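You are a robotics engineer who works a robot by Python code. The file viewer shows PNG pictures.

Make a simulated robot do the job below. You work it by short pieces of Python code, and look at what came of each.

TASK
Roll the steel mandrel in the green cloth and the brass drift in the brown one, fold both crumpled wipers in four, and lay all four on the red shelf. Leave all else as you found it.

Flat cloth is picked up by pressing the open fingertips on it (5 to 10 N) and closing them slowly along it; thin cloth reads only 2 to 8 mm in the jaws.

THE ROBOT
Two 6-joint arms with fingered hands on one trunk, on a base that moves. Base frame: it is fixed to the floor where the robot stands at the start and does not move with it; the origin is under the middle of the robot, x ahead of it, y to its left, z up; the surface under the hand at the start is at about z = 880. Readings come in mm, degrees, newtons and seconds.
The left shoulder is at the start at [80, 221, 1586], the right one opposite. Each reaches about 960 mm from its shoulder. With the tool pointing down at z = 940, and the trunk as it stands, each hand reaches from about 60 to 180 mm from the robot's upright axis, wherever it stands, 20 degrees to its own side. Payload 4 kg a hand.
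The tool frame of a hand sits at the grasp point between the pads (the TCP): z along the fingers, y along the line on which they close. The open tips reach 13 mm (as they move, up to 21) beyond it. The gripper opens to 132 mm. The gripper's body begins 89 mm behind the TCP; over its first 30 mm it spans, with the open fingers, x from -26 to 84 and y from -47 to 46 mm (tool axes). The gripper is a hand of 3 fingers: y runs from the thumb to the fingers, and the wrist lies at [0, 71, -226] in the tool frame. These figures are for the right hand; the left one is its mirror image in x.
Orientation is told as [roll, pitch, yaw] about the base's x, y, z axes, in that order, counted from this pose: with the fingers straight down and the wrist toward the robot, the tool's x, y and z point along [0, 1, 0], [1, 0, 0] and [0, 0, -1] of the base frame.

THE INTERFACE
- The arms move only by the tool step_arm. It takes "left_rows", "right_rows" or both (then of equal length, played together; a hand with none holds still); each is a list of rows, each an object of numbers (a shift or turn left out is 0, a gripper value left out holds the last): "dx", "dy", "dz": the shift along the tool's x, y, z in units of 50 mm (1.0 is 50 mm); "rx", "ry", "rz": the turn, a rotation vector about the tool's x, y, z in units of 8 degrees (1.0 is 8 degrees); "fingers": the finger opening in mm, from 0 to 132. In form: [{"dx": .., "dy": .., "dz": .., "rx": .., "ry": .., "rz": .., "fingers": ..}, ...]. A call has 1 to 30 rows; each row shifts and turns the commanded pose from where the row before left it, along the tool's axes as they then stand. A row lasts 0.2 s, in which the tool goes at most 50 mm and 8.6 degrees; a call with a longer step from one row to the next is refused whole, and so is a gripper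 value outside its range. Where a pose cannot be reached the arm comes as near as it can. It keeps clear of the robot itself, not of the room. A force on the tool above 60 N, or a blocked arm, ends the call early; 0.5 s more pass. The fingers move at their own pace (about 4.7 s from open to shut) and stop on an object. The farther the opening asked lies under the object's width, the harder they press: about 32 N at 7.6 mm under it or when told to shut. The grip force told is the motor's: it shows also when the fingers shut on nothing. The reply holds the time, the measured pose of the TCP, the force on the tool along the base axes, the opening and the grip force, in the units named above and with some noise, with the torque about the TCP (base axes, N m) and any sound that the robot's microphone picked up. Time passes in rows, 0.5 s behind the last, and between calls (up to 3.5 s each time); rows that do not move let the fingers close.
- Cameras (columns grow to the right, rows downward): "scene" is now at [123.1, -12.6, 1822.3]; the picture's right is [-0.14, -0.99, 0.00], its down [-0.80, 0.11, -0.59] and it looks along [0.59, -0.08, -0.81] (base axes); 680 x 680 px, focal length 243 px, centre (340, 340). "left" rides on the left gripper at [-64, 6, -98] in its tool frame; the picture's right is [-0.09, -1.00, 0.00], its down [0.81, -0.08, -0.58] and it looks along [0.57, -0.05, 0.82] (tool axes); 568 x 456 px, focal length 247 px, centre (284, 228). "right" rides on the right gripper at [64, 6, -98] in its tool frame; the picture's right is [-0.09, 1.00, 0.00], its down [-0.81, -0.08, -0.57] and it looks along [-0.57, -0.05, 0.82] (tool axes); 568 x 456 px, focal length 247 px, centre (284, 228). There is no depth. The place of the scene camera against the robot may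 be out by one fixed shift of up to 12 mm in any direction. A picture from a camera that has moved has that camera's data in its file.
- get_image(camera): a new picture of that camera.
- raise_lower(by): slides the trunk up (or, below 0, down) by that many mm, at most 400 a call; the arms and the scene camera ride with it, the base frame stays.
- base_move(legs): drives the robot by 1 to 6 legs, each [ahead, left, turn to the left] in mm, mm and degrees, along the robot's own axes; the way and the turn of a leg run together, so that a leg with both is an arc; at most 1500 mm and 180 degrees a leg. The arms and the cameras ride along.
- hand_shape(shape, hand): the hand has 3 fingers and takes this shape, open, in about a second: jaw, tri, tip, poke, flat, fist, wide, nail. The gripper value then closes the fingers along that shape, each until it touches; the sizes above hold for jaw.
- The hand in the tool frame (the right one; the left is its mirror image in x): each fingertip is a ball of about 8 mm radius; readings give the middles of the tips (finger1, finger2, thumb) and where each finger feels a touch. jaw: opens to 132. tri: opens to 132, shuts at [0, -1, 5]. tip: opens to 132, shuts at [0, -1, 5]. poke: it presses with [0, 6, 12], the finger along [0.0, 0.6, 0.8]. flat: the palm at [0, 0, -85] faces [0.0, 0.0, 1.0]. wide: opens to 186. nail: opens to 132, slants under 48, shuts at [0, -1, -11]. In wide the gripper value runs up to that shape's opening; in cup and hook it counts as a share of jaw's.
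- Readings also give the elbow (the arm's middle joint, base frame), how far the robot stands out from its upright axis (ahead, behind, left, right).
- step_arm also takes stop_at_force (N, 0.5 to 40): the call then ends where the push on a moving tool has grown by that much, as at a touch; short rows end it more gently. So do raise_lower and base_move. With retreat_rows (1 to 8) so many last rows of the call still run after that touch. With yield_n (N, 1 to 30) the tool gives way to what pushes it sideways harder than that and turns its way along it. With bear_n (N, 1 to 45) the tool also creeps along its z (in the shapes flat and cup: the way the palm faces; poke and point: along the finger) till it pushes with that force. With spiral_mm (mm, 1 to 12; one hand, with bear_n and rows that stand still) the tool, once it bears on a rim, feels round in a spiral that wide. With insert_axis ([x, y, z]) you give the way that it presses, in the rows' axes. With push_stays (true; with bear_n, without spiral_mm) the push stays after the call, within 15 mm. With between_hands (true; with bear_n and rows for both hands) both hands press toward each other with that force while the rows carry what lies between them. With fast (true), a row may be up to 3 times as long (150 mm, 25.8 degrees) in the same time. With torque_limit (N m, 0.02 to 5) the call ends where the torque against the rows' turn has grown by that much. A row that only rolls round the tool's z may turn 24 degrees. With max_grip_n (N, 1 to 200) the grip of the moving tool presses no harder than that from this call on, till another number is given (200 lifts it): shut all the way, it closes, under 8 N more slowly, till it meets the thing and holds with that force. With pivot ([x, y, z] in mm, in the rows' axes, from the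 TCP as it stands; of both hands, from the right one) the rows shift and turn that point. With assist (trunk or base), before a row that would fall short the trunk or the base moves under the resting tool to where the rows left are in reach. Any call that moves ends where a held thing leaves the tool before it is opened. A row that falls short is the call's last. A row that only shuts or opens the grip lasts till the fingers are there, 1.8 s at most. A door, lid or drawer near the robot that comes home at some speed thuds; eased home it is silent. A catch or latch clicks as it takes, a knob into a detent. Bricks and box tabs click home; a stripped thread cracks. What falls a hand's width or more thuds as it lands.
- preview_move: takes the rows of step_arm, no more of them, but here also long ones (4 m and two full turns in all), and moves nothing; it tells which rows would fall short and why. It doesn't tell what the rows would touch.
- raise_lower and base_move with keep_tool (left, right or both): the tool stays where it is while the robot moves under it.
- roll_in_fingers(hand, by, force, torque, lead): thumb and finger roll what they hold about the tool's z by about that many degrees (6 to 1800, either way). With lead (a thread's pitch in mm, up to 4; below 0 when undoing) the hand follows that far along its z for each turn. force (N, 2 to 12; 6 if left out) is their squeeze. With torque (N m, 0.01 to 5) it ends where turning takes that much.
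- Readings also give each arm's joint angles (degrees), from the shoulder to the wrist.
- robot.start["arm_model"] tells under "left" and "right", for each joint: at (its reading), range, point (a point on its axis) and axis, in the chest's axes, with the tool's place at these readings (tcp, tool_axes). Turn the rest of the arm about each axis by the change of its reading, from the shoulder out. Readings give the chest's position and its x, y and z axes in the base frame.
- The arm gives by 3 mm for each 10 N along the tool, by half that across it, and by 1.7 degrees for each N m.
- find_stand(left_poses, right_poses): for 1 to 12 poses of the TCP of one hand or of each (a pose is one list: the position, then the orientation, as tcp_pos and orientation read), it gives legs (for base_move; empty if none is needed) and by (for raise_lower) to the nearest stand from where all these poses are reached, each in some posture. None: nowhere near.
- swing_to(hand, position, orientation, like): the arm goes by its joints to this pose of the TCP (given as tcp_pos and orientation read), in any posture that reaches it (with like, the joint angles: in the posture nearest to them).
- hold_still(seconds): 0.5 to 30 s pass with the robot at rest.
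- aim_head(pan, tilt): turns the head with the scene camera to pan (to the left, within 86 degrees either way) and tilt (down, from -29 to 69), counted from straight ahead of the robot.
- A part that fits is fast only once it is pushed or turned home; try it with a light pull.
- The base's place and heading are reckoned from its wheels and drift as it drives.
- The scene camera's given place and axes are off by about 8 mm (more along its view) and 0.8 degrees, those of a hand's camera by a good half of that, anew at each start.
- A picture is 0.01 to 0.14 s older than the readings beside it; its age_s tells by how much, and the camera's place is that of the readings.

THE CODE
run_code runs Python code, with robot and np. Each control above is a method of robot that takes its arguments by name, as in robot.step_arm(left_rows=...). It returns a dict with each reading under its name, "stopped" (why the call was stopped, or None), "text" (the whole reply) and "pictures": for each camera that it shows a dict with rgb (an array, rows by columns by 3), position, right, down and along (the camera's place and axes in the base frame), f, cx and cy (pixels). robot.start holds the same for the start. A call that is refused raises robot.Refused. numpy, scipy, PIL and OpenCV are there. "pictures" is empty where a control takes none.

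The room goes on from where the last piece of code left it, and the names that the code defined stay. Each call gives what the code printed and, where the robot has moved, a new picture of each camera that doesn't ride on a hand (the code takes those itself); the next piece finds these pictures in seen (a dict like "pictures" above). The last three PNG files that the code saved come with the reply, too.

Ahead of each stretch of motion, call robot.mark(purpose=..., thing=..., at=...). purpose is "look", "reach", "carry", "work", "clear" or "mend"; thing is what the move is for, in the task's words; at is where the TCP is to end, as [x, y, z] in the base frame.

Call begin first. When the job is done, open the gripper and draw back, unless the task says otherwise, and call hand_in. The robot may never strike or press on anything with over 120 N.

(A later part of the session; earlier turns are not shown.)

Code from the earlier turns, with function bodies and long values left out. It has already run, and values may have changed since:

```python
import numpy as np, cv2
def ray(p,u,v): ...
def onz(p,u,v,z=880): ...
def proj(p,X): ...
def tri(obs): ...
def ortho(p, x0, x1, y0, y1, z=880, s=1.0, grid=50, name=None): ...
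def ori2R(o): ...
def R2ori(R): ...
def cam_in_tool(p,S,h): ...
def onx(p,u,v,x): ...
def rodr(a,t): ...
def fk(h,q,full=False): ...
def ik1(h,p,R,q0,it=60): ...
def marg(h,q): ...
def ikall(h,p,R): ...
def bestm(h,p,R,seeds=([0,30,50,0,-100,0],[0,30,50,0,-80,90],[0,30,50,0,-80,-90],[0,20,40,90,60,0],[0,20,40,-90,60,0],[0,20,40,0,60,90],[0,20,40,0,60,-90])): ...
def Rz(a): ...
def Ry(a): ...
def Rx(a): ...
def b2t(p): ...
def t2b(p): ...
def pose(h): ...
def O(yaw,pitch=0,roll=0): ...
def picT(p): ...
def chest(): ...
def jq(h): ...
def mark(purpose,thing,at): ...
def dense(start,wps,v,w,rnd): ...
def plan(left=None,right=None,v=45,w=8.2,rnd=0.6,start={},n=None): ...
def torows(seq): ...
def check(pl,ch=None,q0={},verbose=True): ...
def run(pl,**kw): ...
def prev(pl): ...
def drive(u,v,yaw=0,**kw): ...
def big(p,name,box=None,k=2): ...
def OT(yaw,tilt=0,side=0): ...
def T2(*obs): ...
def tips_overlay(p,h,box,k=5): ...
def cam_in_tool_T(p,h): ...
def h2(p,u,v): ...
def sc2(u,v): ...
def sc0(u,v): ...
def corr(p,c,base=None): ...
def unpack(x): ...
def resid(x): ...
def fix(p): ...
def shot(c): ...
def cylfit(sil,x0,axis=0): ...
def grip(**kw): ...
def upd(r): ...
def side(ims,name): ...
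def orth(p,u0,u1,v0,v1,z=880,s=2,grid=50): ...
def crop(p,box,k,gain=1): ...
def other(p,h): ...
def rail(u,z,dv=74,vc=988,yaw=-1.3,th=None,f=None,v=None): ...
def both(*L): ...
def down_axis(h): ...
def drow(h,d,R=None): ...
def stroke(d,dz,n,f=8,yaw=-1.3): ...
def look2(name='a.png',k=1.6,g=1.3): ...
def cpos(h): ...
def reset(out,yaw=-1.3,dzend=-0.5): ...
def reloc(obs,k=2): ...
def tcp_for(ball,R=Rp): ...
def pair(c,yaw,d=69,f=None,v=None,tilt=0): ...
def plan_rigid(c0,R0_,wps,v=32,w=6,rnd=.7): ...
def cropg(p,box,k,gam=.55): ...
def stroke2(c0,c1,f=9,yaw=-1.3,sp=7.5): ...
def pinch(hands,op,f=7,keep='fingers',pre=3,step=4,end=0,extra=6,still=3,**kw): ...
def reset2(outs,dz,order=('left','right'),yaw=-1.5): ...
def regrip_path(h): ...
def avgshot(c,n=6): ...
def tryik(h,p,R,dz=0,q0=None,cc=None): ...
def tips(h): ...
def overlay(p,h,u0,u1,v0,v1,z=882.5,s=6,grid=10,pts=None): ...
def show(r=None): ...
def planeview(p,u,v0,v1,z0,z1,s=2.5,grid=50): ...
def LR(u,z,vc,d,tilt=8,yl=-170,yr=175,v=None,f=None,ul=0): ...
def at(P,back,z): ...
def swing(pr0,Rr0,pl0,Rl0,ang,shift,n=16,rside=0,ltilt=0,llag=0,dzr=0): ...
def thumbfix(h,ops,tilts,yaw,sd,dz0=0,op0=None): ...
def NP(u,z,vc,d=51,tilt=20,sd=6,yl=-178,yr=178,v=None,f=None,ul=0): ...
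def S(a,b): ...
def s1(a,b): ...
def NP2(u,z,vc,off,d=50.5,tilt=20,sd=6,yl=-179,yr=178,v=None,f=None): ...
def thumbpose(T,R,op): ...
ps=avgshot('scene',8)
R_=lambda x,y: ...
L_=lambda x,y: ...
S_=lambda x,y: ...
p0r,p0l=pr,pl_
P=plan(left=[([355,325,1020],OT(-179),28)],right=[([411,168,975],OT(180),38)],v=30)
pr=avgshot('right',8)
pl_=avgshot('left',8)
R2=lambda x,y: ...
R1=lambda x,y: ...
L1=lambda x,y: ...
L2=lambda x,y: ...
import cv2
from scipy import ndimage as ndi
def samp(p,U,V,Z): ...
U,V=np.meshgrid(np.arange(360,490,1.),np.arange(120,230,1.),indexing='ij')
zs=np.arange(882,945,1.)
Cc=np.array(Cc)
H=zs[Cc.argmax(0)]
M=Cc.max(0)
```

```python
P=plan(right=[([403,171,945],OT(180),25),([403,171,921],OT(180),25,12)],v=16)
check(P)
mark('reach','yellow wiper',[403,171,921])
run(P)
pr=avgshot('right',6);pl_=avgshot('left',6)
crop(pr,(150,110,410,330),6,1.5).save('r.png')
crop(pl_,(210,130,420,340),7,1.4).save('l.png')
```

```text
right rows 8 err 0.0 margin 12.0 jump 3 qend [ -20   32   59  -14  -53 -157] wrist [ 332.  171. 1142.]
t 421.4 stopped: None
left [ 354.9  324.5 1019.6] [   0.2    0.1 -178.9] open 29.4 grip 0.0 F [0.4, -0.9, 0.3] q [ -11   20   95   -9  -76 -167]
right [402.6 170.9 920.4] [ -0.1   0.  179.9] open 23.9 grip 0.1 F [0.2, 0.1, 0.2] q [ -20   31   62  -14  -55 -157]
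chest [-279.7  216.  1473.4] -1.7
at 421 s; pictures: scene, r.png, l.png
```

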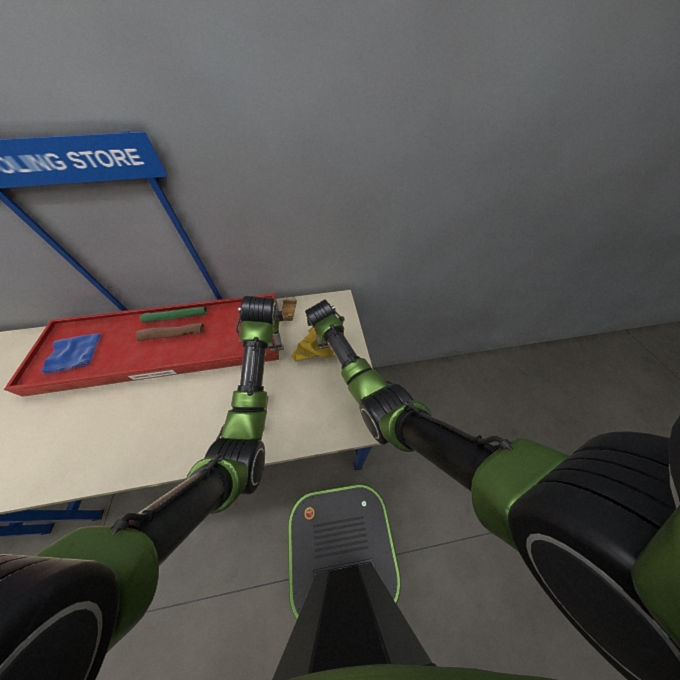

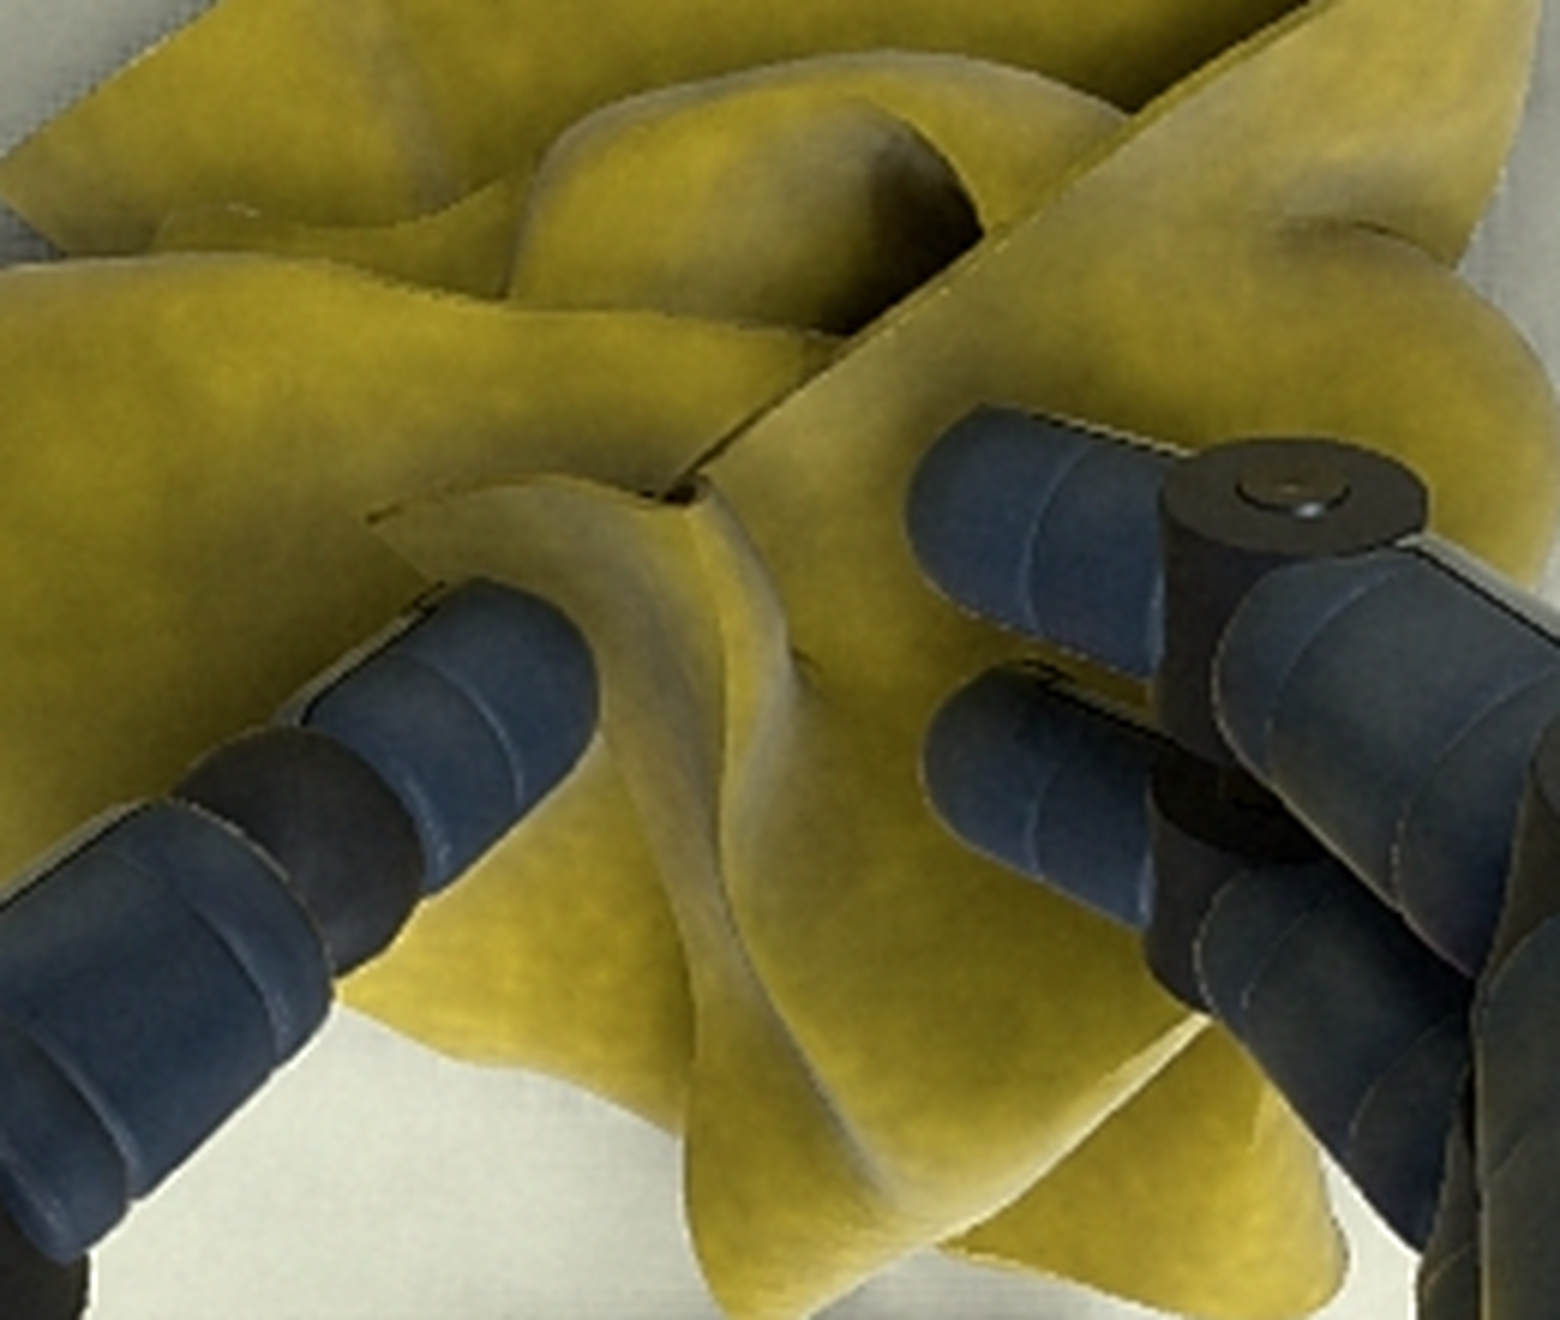

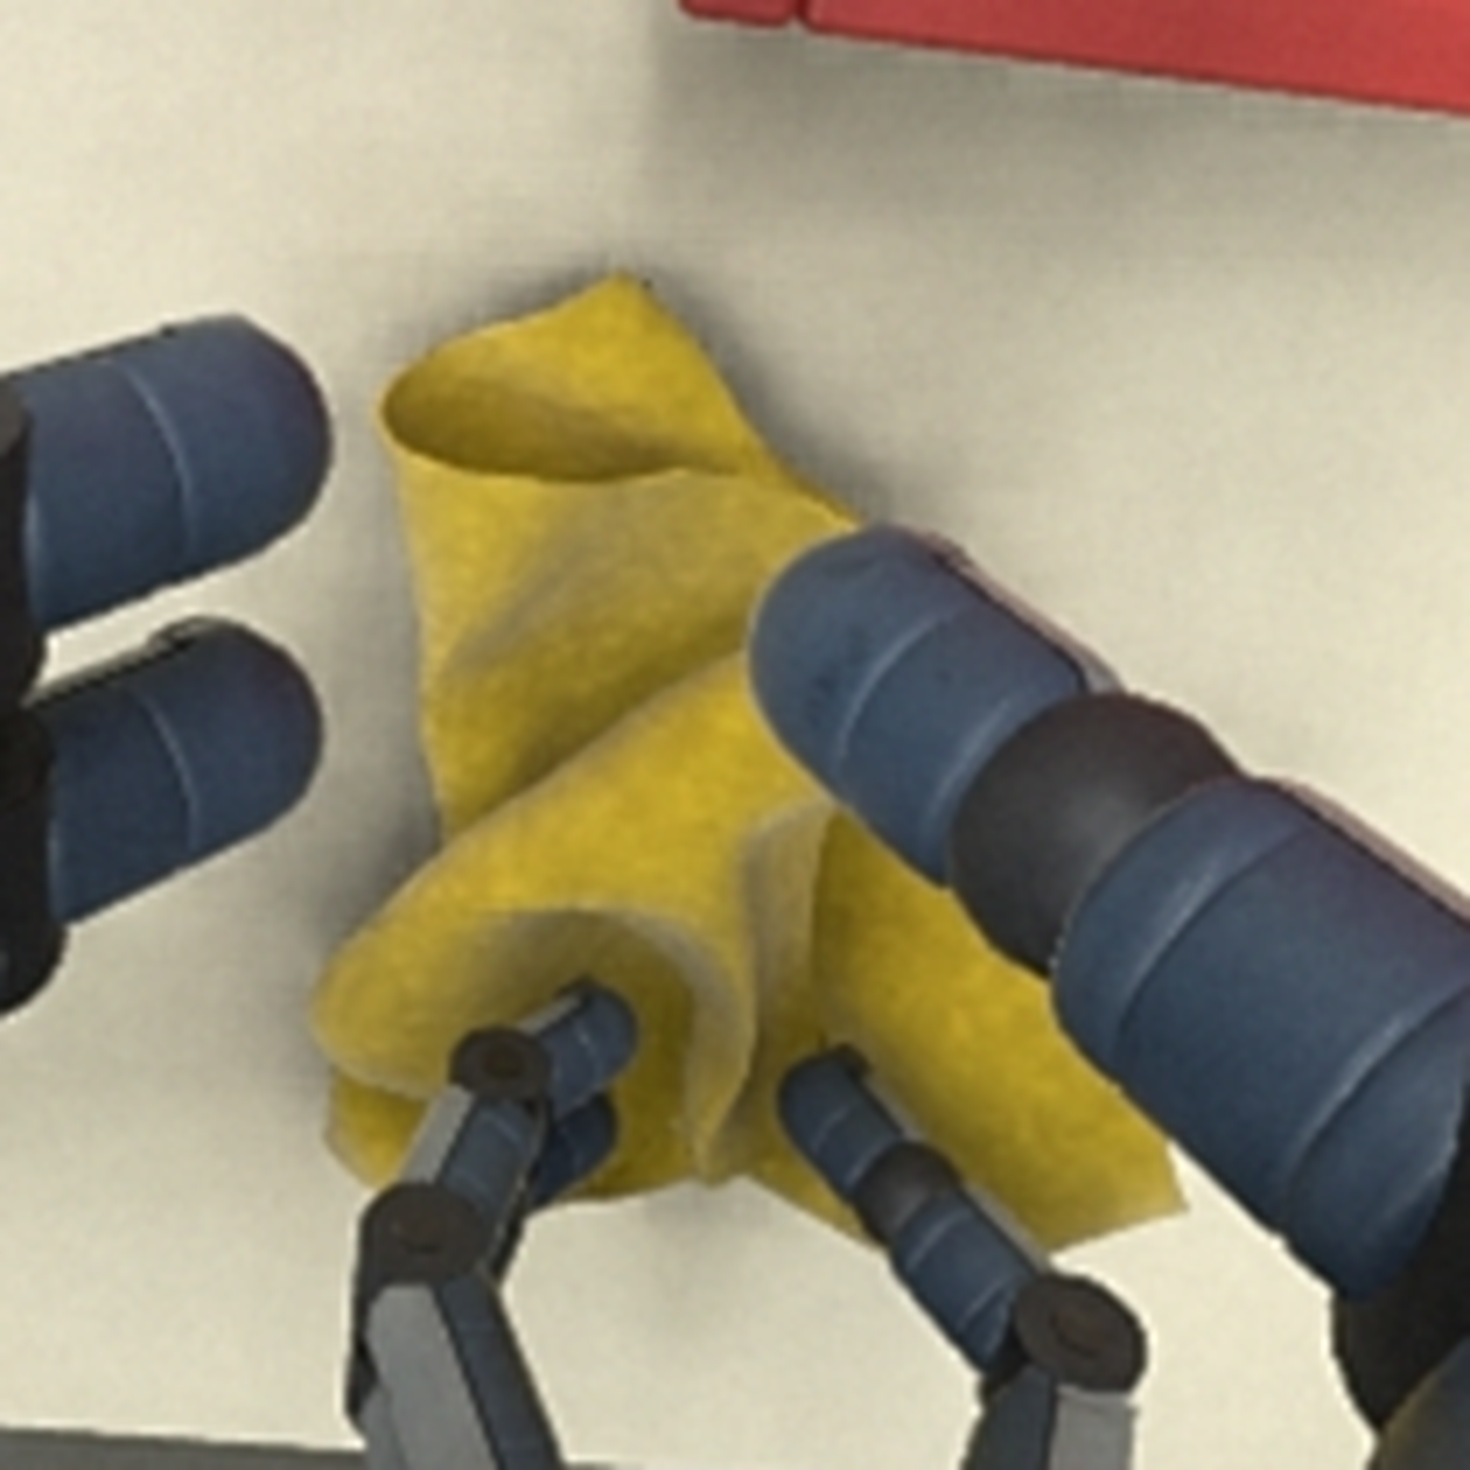

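```python
mark('work','yellow wiper',[409,171,919])
rows=[dict(drow('right',[1.2,0,-.3]),fingers=f) for f in (19,14,9,4,0)]+[{}]*2
r=robot.step_arm(right_rows=rows);show(r)
pr=avgshot('right',4)
a=crop(pr,(190,130,370,330),5,1.5)
P=plan(right=[([390,160,965],OT(180),None),([330,120,1000],OT(178),None)],v=26)
check(P)
mark('work','yellow wiper',[330,120,1000])
run(P)
pr=avgshot('right',6);pl_=avgshot('left',6)
side([a,crop(pr,(190,130,370,330),5,1.5)],'r.png')
big(pl_,'l.png',None,2.4)
```

```text
t 423.2 stopped: None
left [ 354.9  324.5 1019.6] [   0.2    0.1 -178.9] open 29.4 grip 0.1 F [0.6, -1.0, 0.3] q [ -11   20   95   -9  -76 -167]
right [408.8 171.5 919.7] [ -0.2  -0.  179.9] open 10.4 grip 32.3 F [0.3, -0.4, 0.4] q [ -20   32   60  -14  -54 -157]
chest [-279.6  216.  1473.4] -1.7
right rows 9 err 0.0 margin 8.9 jump 7 qend [ -17   19   93  -12  -73 -163] wrist [ 259.  123. 1221.]
t 425.4 stopped: None
left [ 355.1  324.4 1019.5] [   0.2    0.  -178.9] open 29.4 grip 0.0 F [0.4, -1.2, 0.2] q [ -11   20   95   -9  -76 -167]
right [ 329.6  119.4 1000.4] [  0.1   0.3 178.2] open 10.4 grip 32.0 F [-0.4, 0.1, -0.5] q [ -17   18   95  -12  -74 -163]
chest [-280.   215.8 1473.4] -1.7
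at 425 s; pictures: scene, r.png, l.png
```

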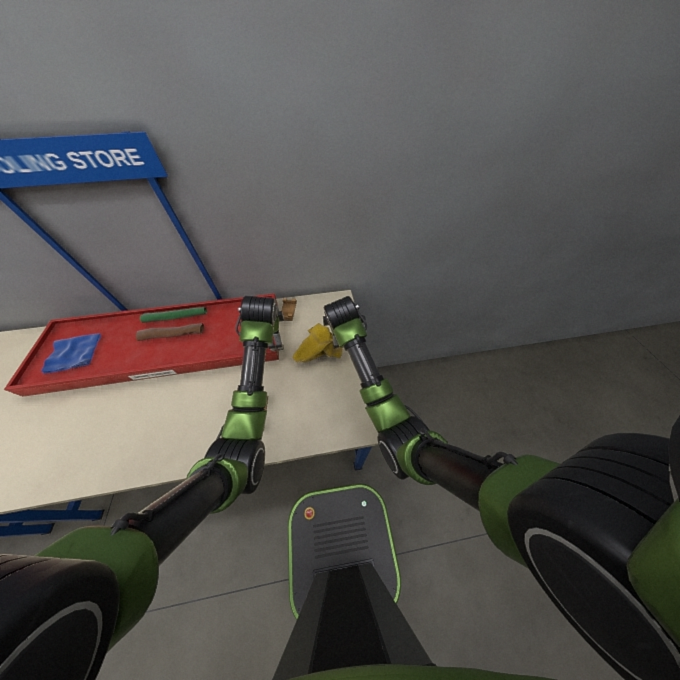

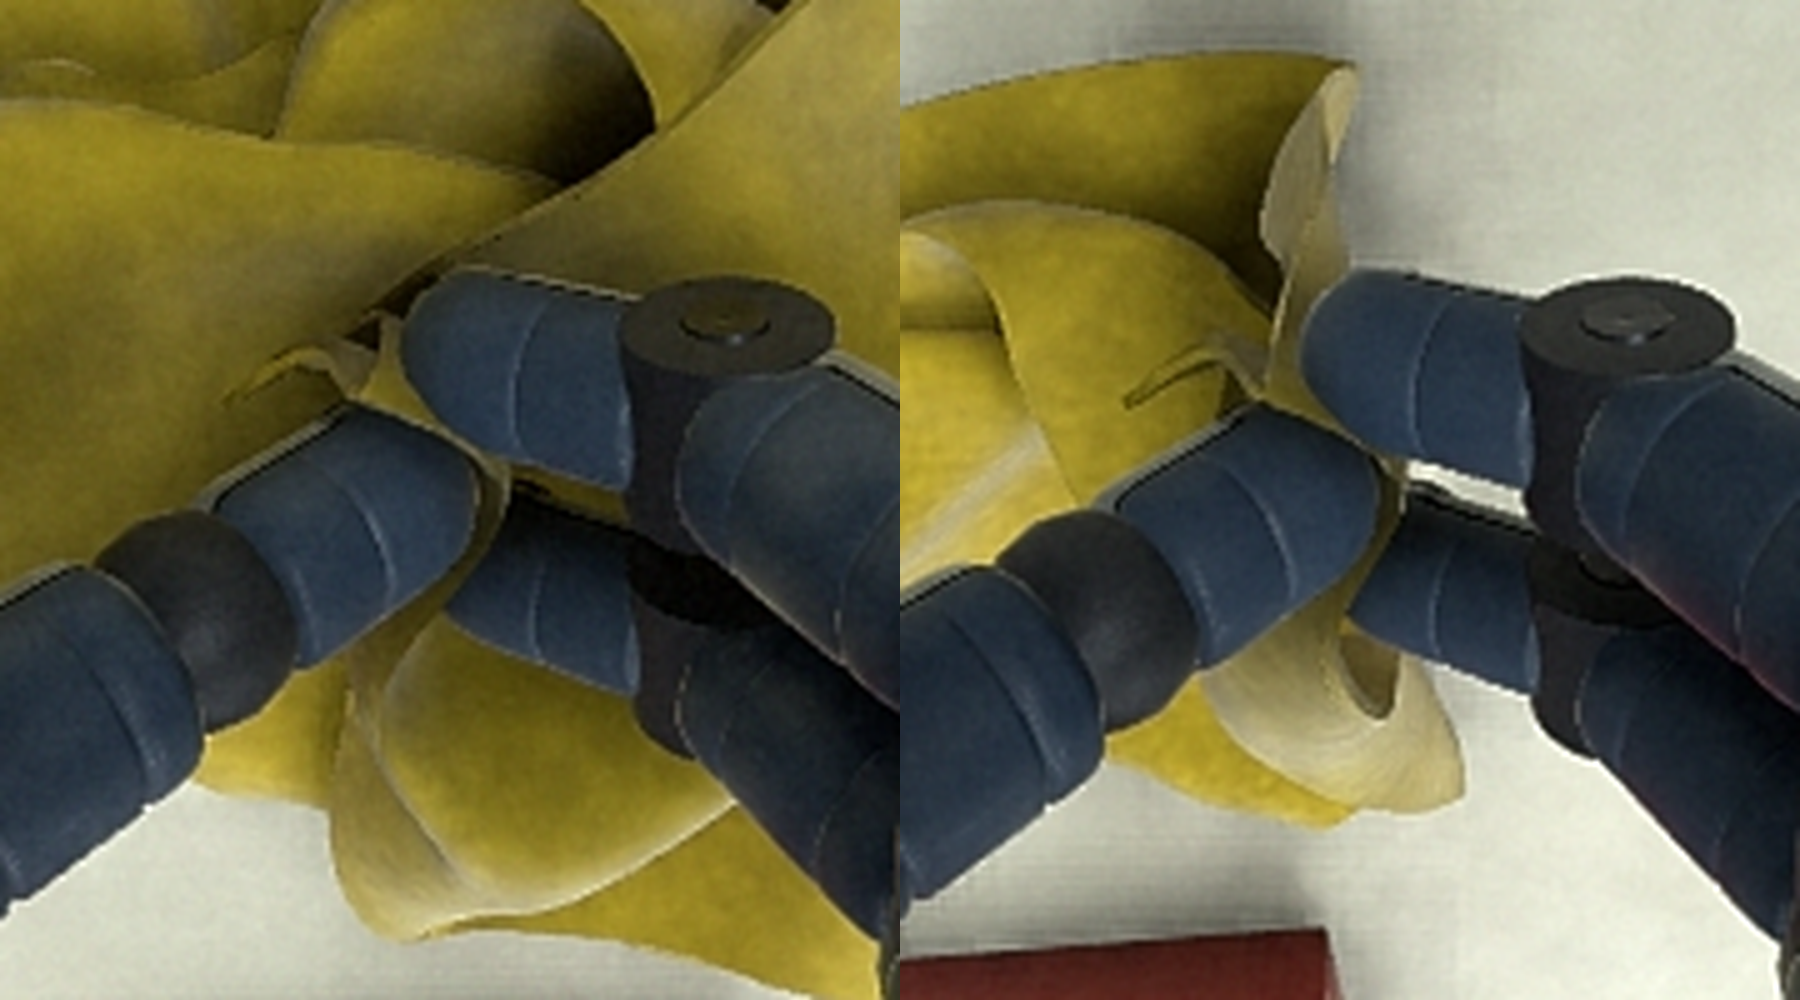

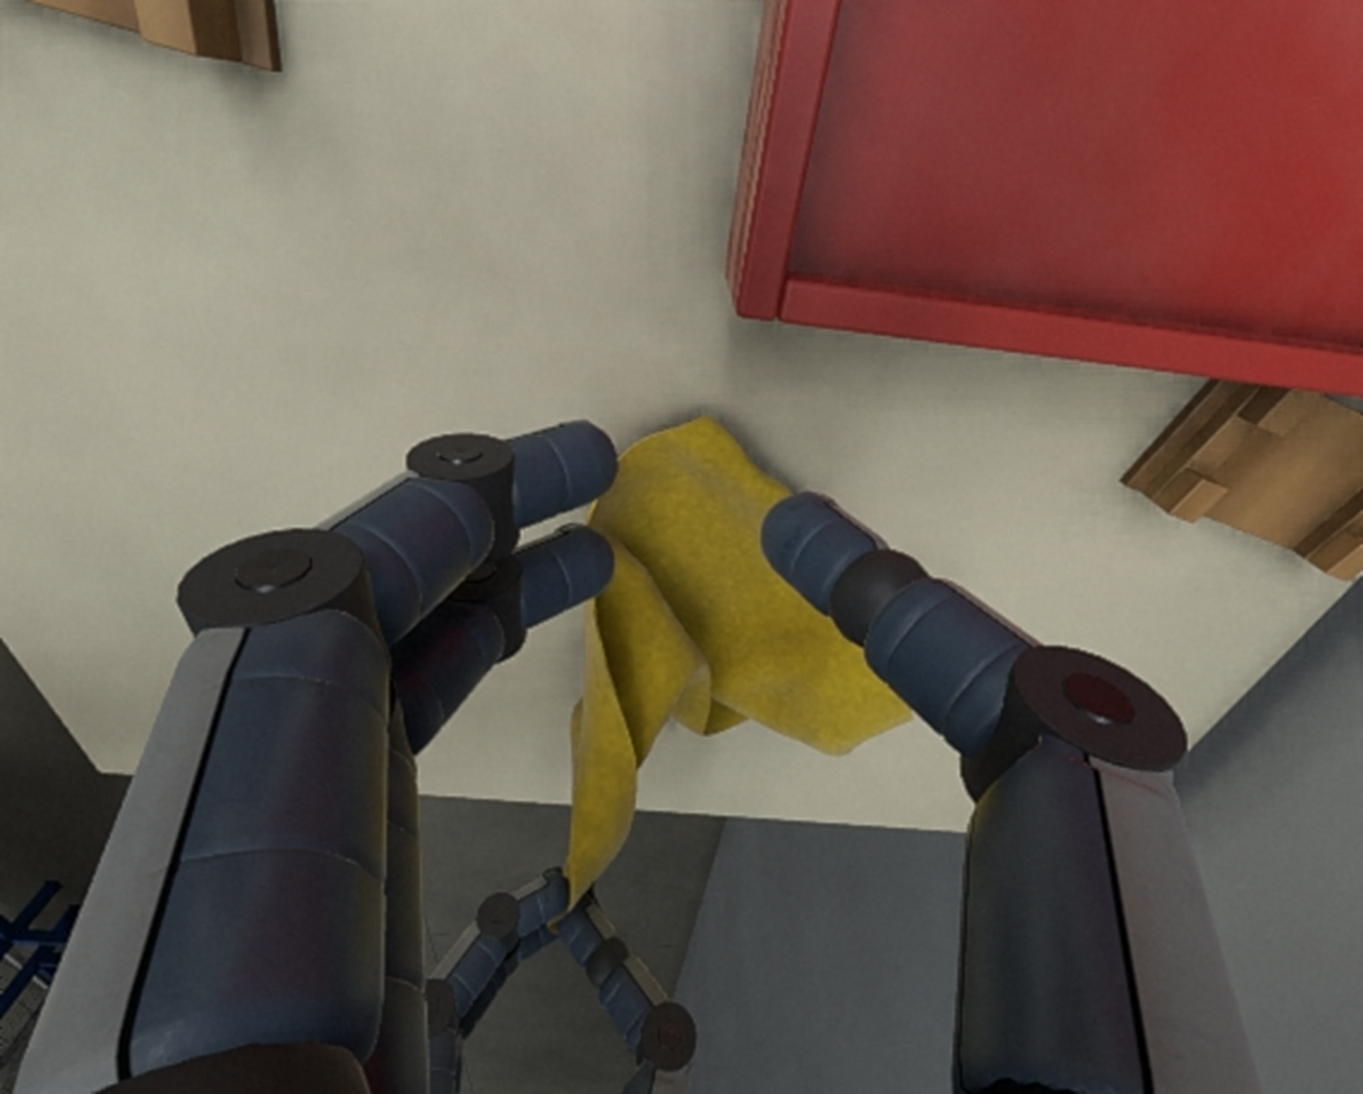

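```python
P=plan(right=[([270,70,1005],OT(176,5),None),([225,35,1000],OT(174,8),None)],v=20)
check(P)
mark('work','yellow wiper',[225,35,1000])
run(P)
pr=avgshot('right',6);pl_=avgshot('left',6);ps=avgshot('scene',4)
big(pl_,'l.png',None,2.4);big(pr,'r.png',None,2.4);crop(ps,(270,300,390,400),10,1.3).save('s.png')
```

```text
right rows 10 err 0.0 margin 6.3 jump 4 qend [ -10   -4  119  -11  -68 -166] wrist [ 124.   42. 1209.]
t 428.5 stopped: None
left [ 355.   324.2 1019.8] [   0.1    0.1 -178.9] open 29.4 grip 0.0 F [0.4, -1.0, 0.2] q [ -11   20   95   -9  -76 -167]
right [225.1  35.7 999.7] [ -0.4   7.4 174. ] open 10.4 grip 31.8 F [0.3, -0.6, -0.1] q [ -11   -3  120  -11  -70 -166]
chest [-280.8  215.4 1473.4] -1.7
at 430 s; pictures: scene, l.png, r.png, s.png
```

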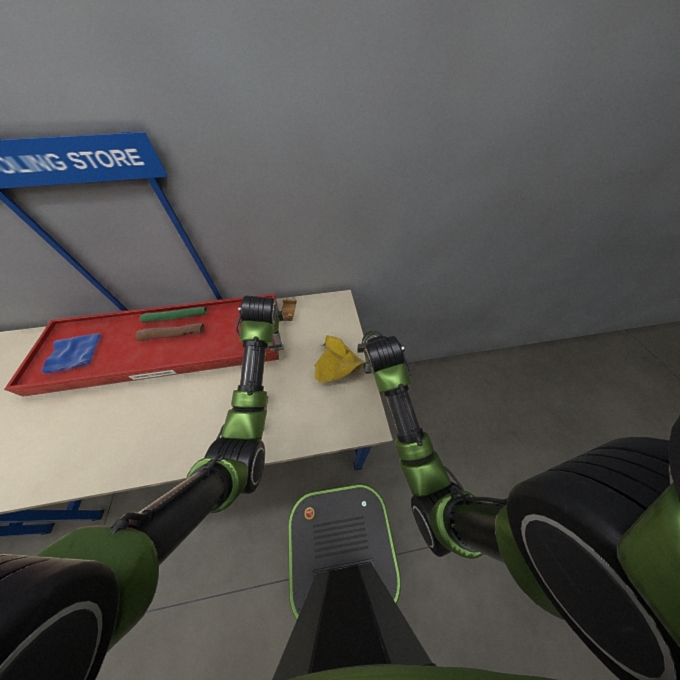

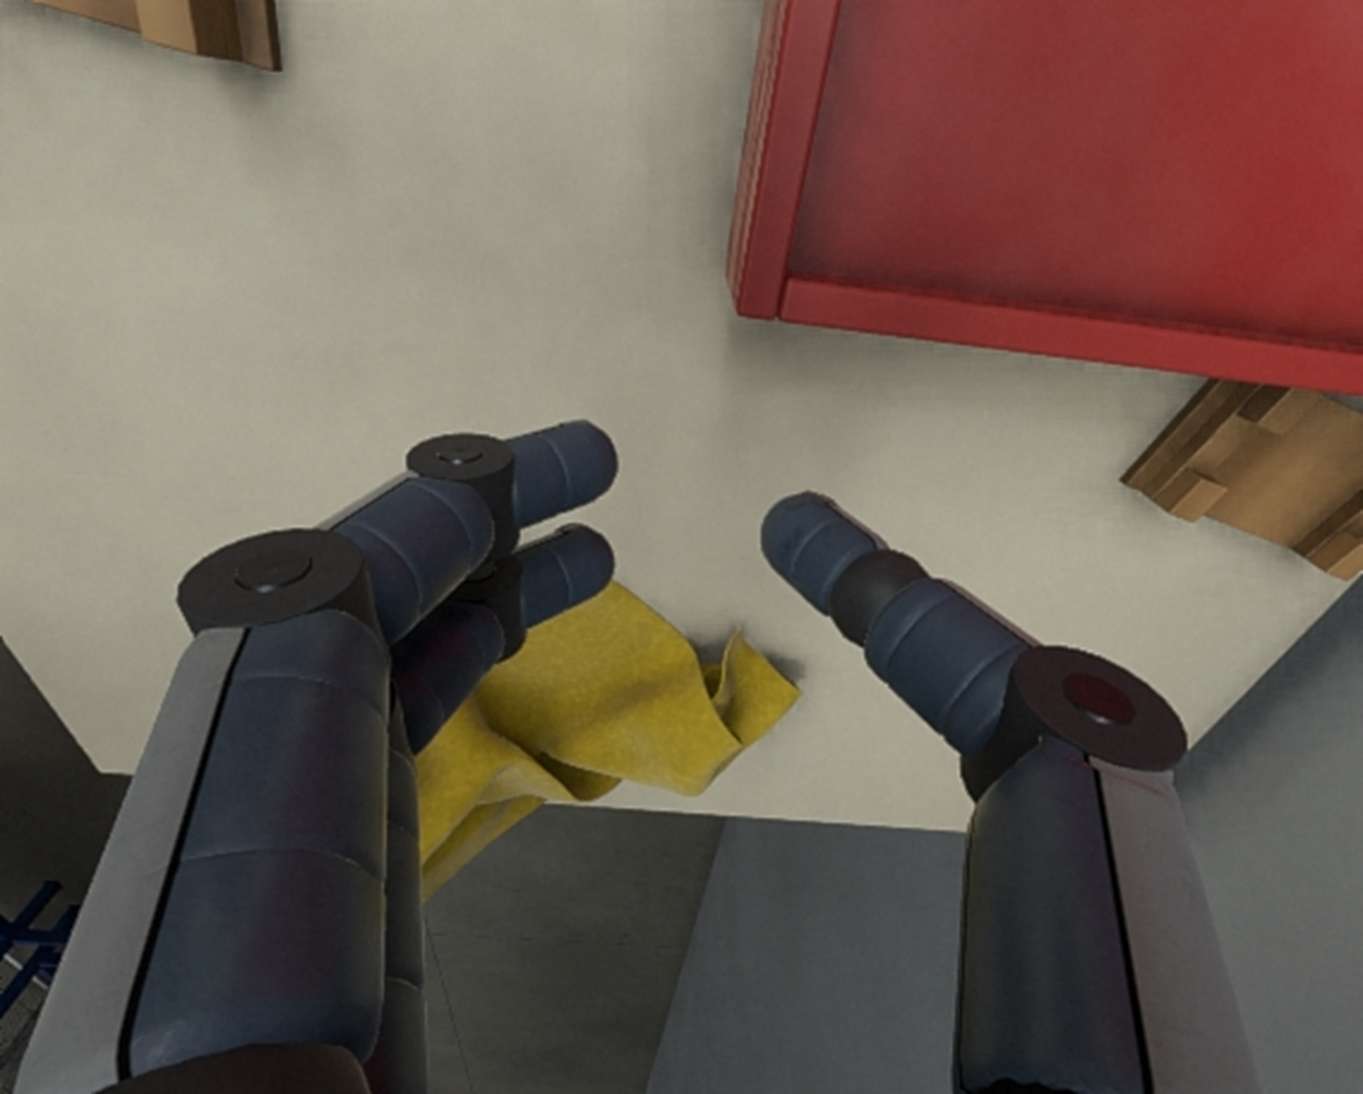

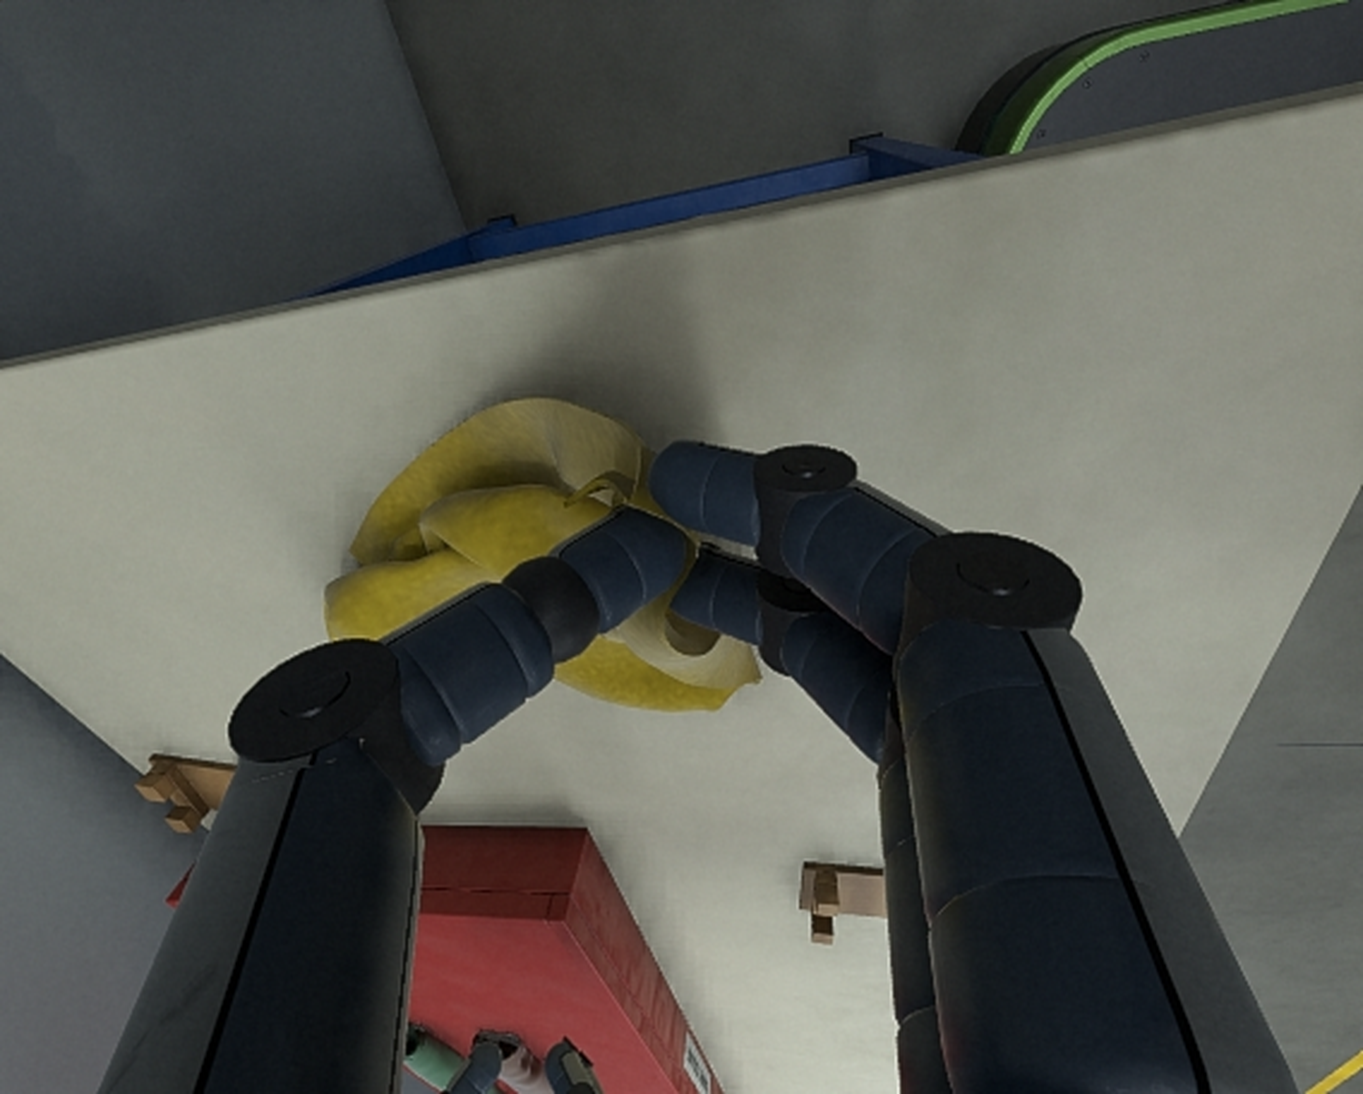

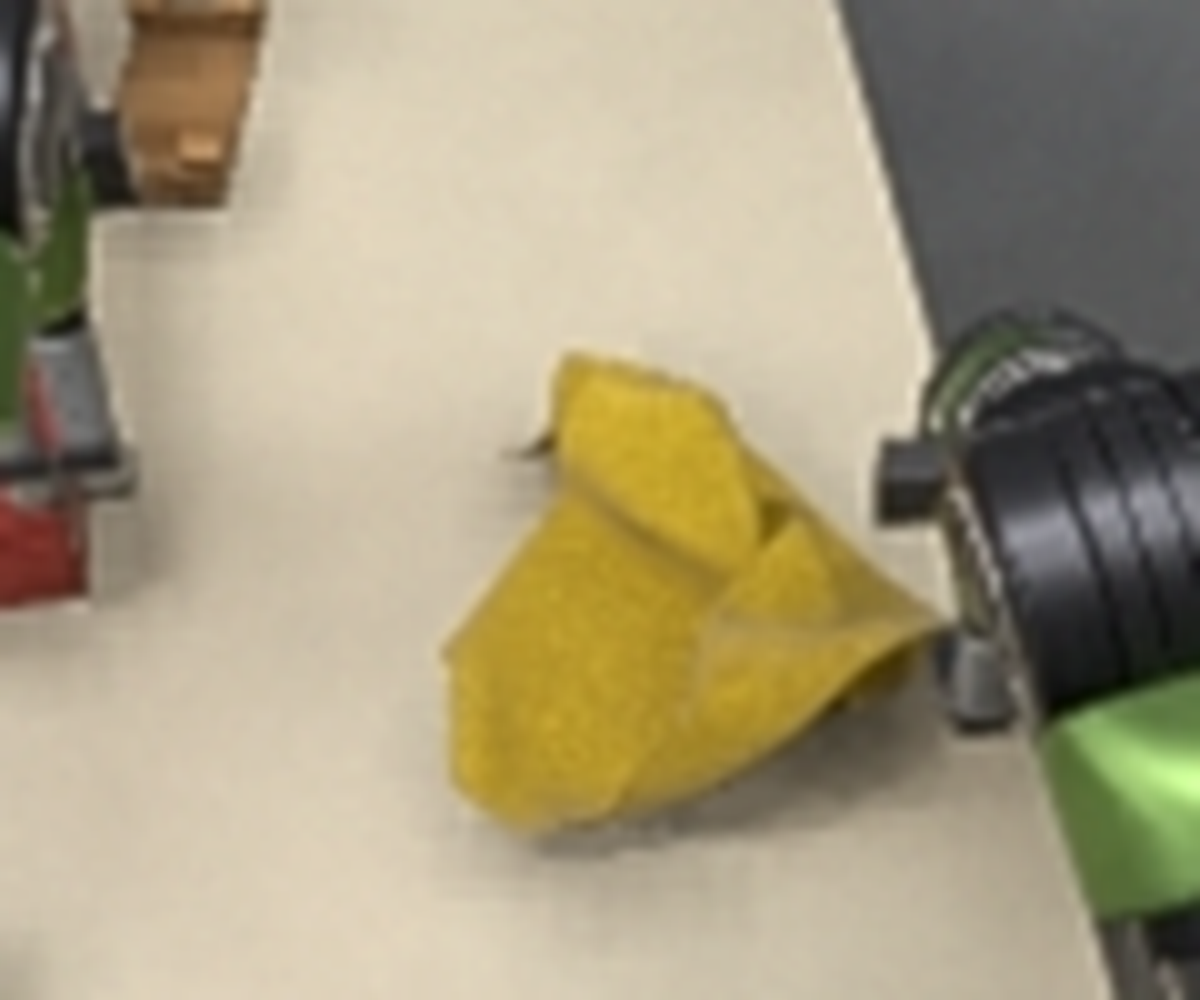

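```python
mark('work','yellow wiper',[335,130,1235])
r=robot.raise_lower(by=112);show(r)
P=plan(right=[([290,90,1180],OT(176,14),None),([335,130,1235],OT(178,20),None)],v=30)
check(P)
run(P)
robot.hold_still(seconds=0.6)
pr=avgshot('right',6);pl_=avgshot('left',6);ps=avgshot('scene',4)
big(pl_,'l.png',None,2.4);big(pr,'r.png',None,2.4);crop(ps,(250,270,410,420),8,1.3).save('s.png')
```

```text
t 431.7 stopped: None
left [ 355.4  324.1 1131.2] [   0.1   -0.  -178.8] open 29.4 grip 0.0 F [1.0, -0.8, -0.2] q [ -11   20   95   -9  -76 -167]
right [ 225.7   35.6 1111.2] [ -0.4   7.4 174. ] open 10.4 grip 32.1 F [-0.1, -0.1, -0.6] q [ -11   -3  120  -11  -70 -166]
chest [-280.2  215.4 1585.4] -1.7
right rows 10 err 0.0 margin 6.4 jump 3 qend [ -21   15  113  -19  -71 -162] wrist [ 191.  133. 1418.]
t 434.2 stopped: None
left [ 355.3  324.5 1131.7] [   0.2    0.1 -178.9] open 29.4 grip 0.0 F [0.9, -0.8, 0.0] q [ -11   20   95   -9  -76 -167]
right [ 333.7  129.9 1236.4] [ -0.9  20.2 177.8] open 10.4 grip 32.0 F [0.5, -1.0, 0.0] q [ -21   15  115  -19  -72 -162]
chest [-279.8  215.9 1585.5] -1.7
at 436 s; pictures: scene, l.png, r.png, s.png
```

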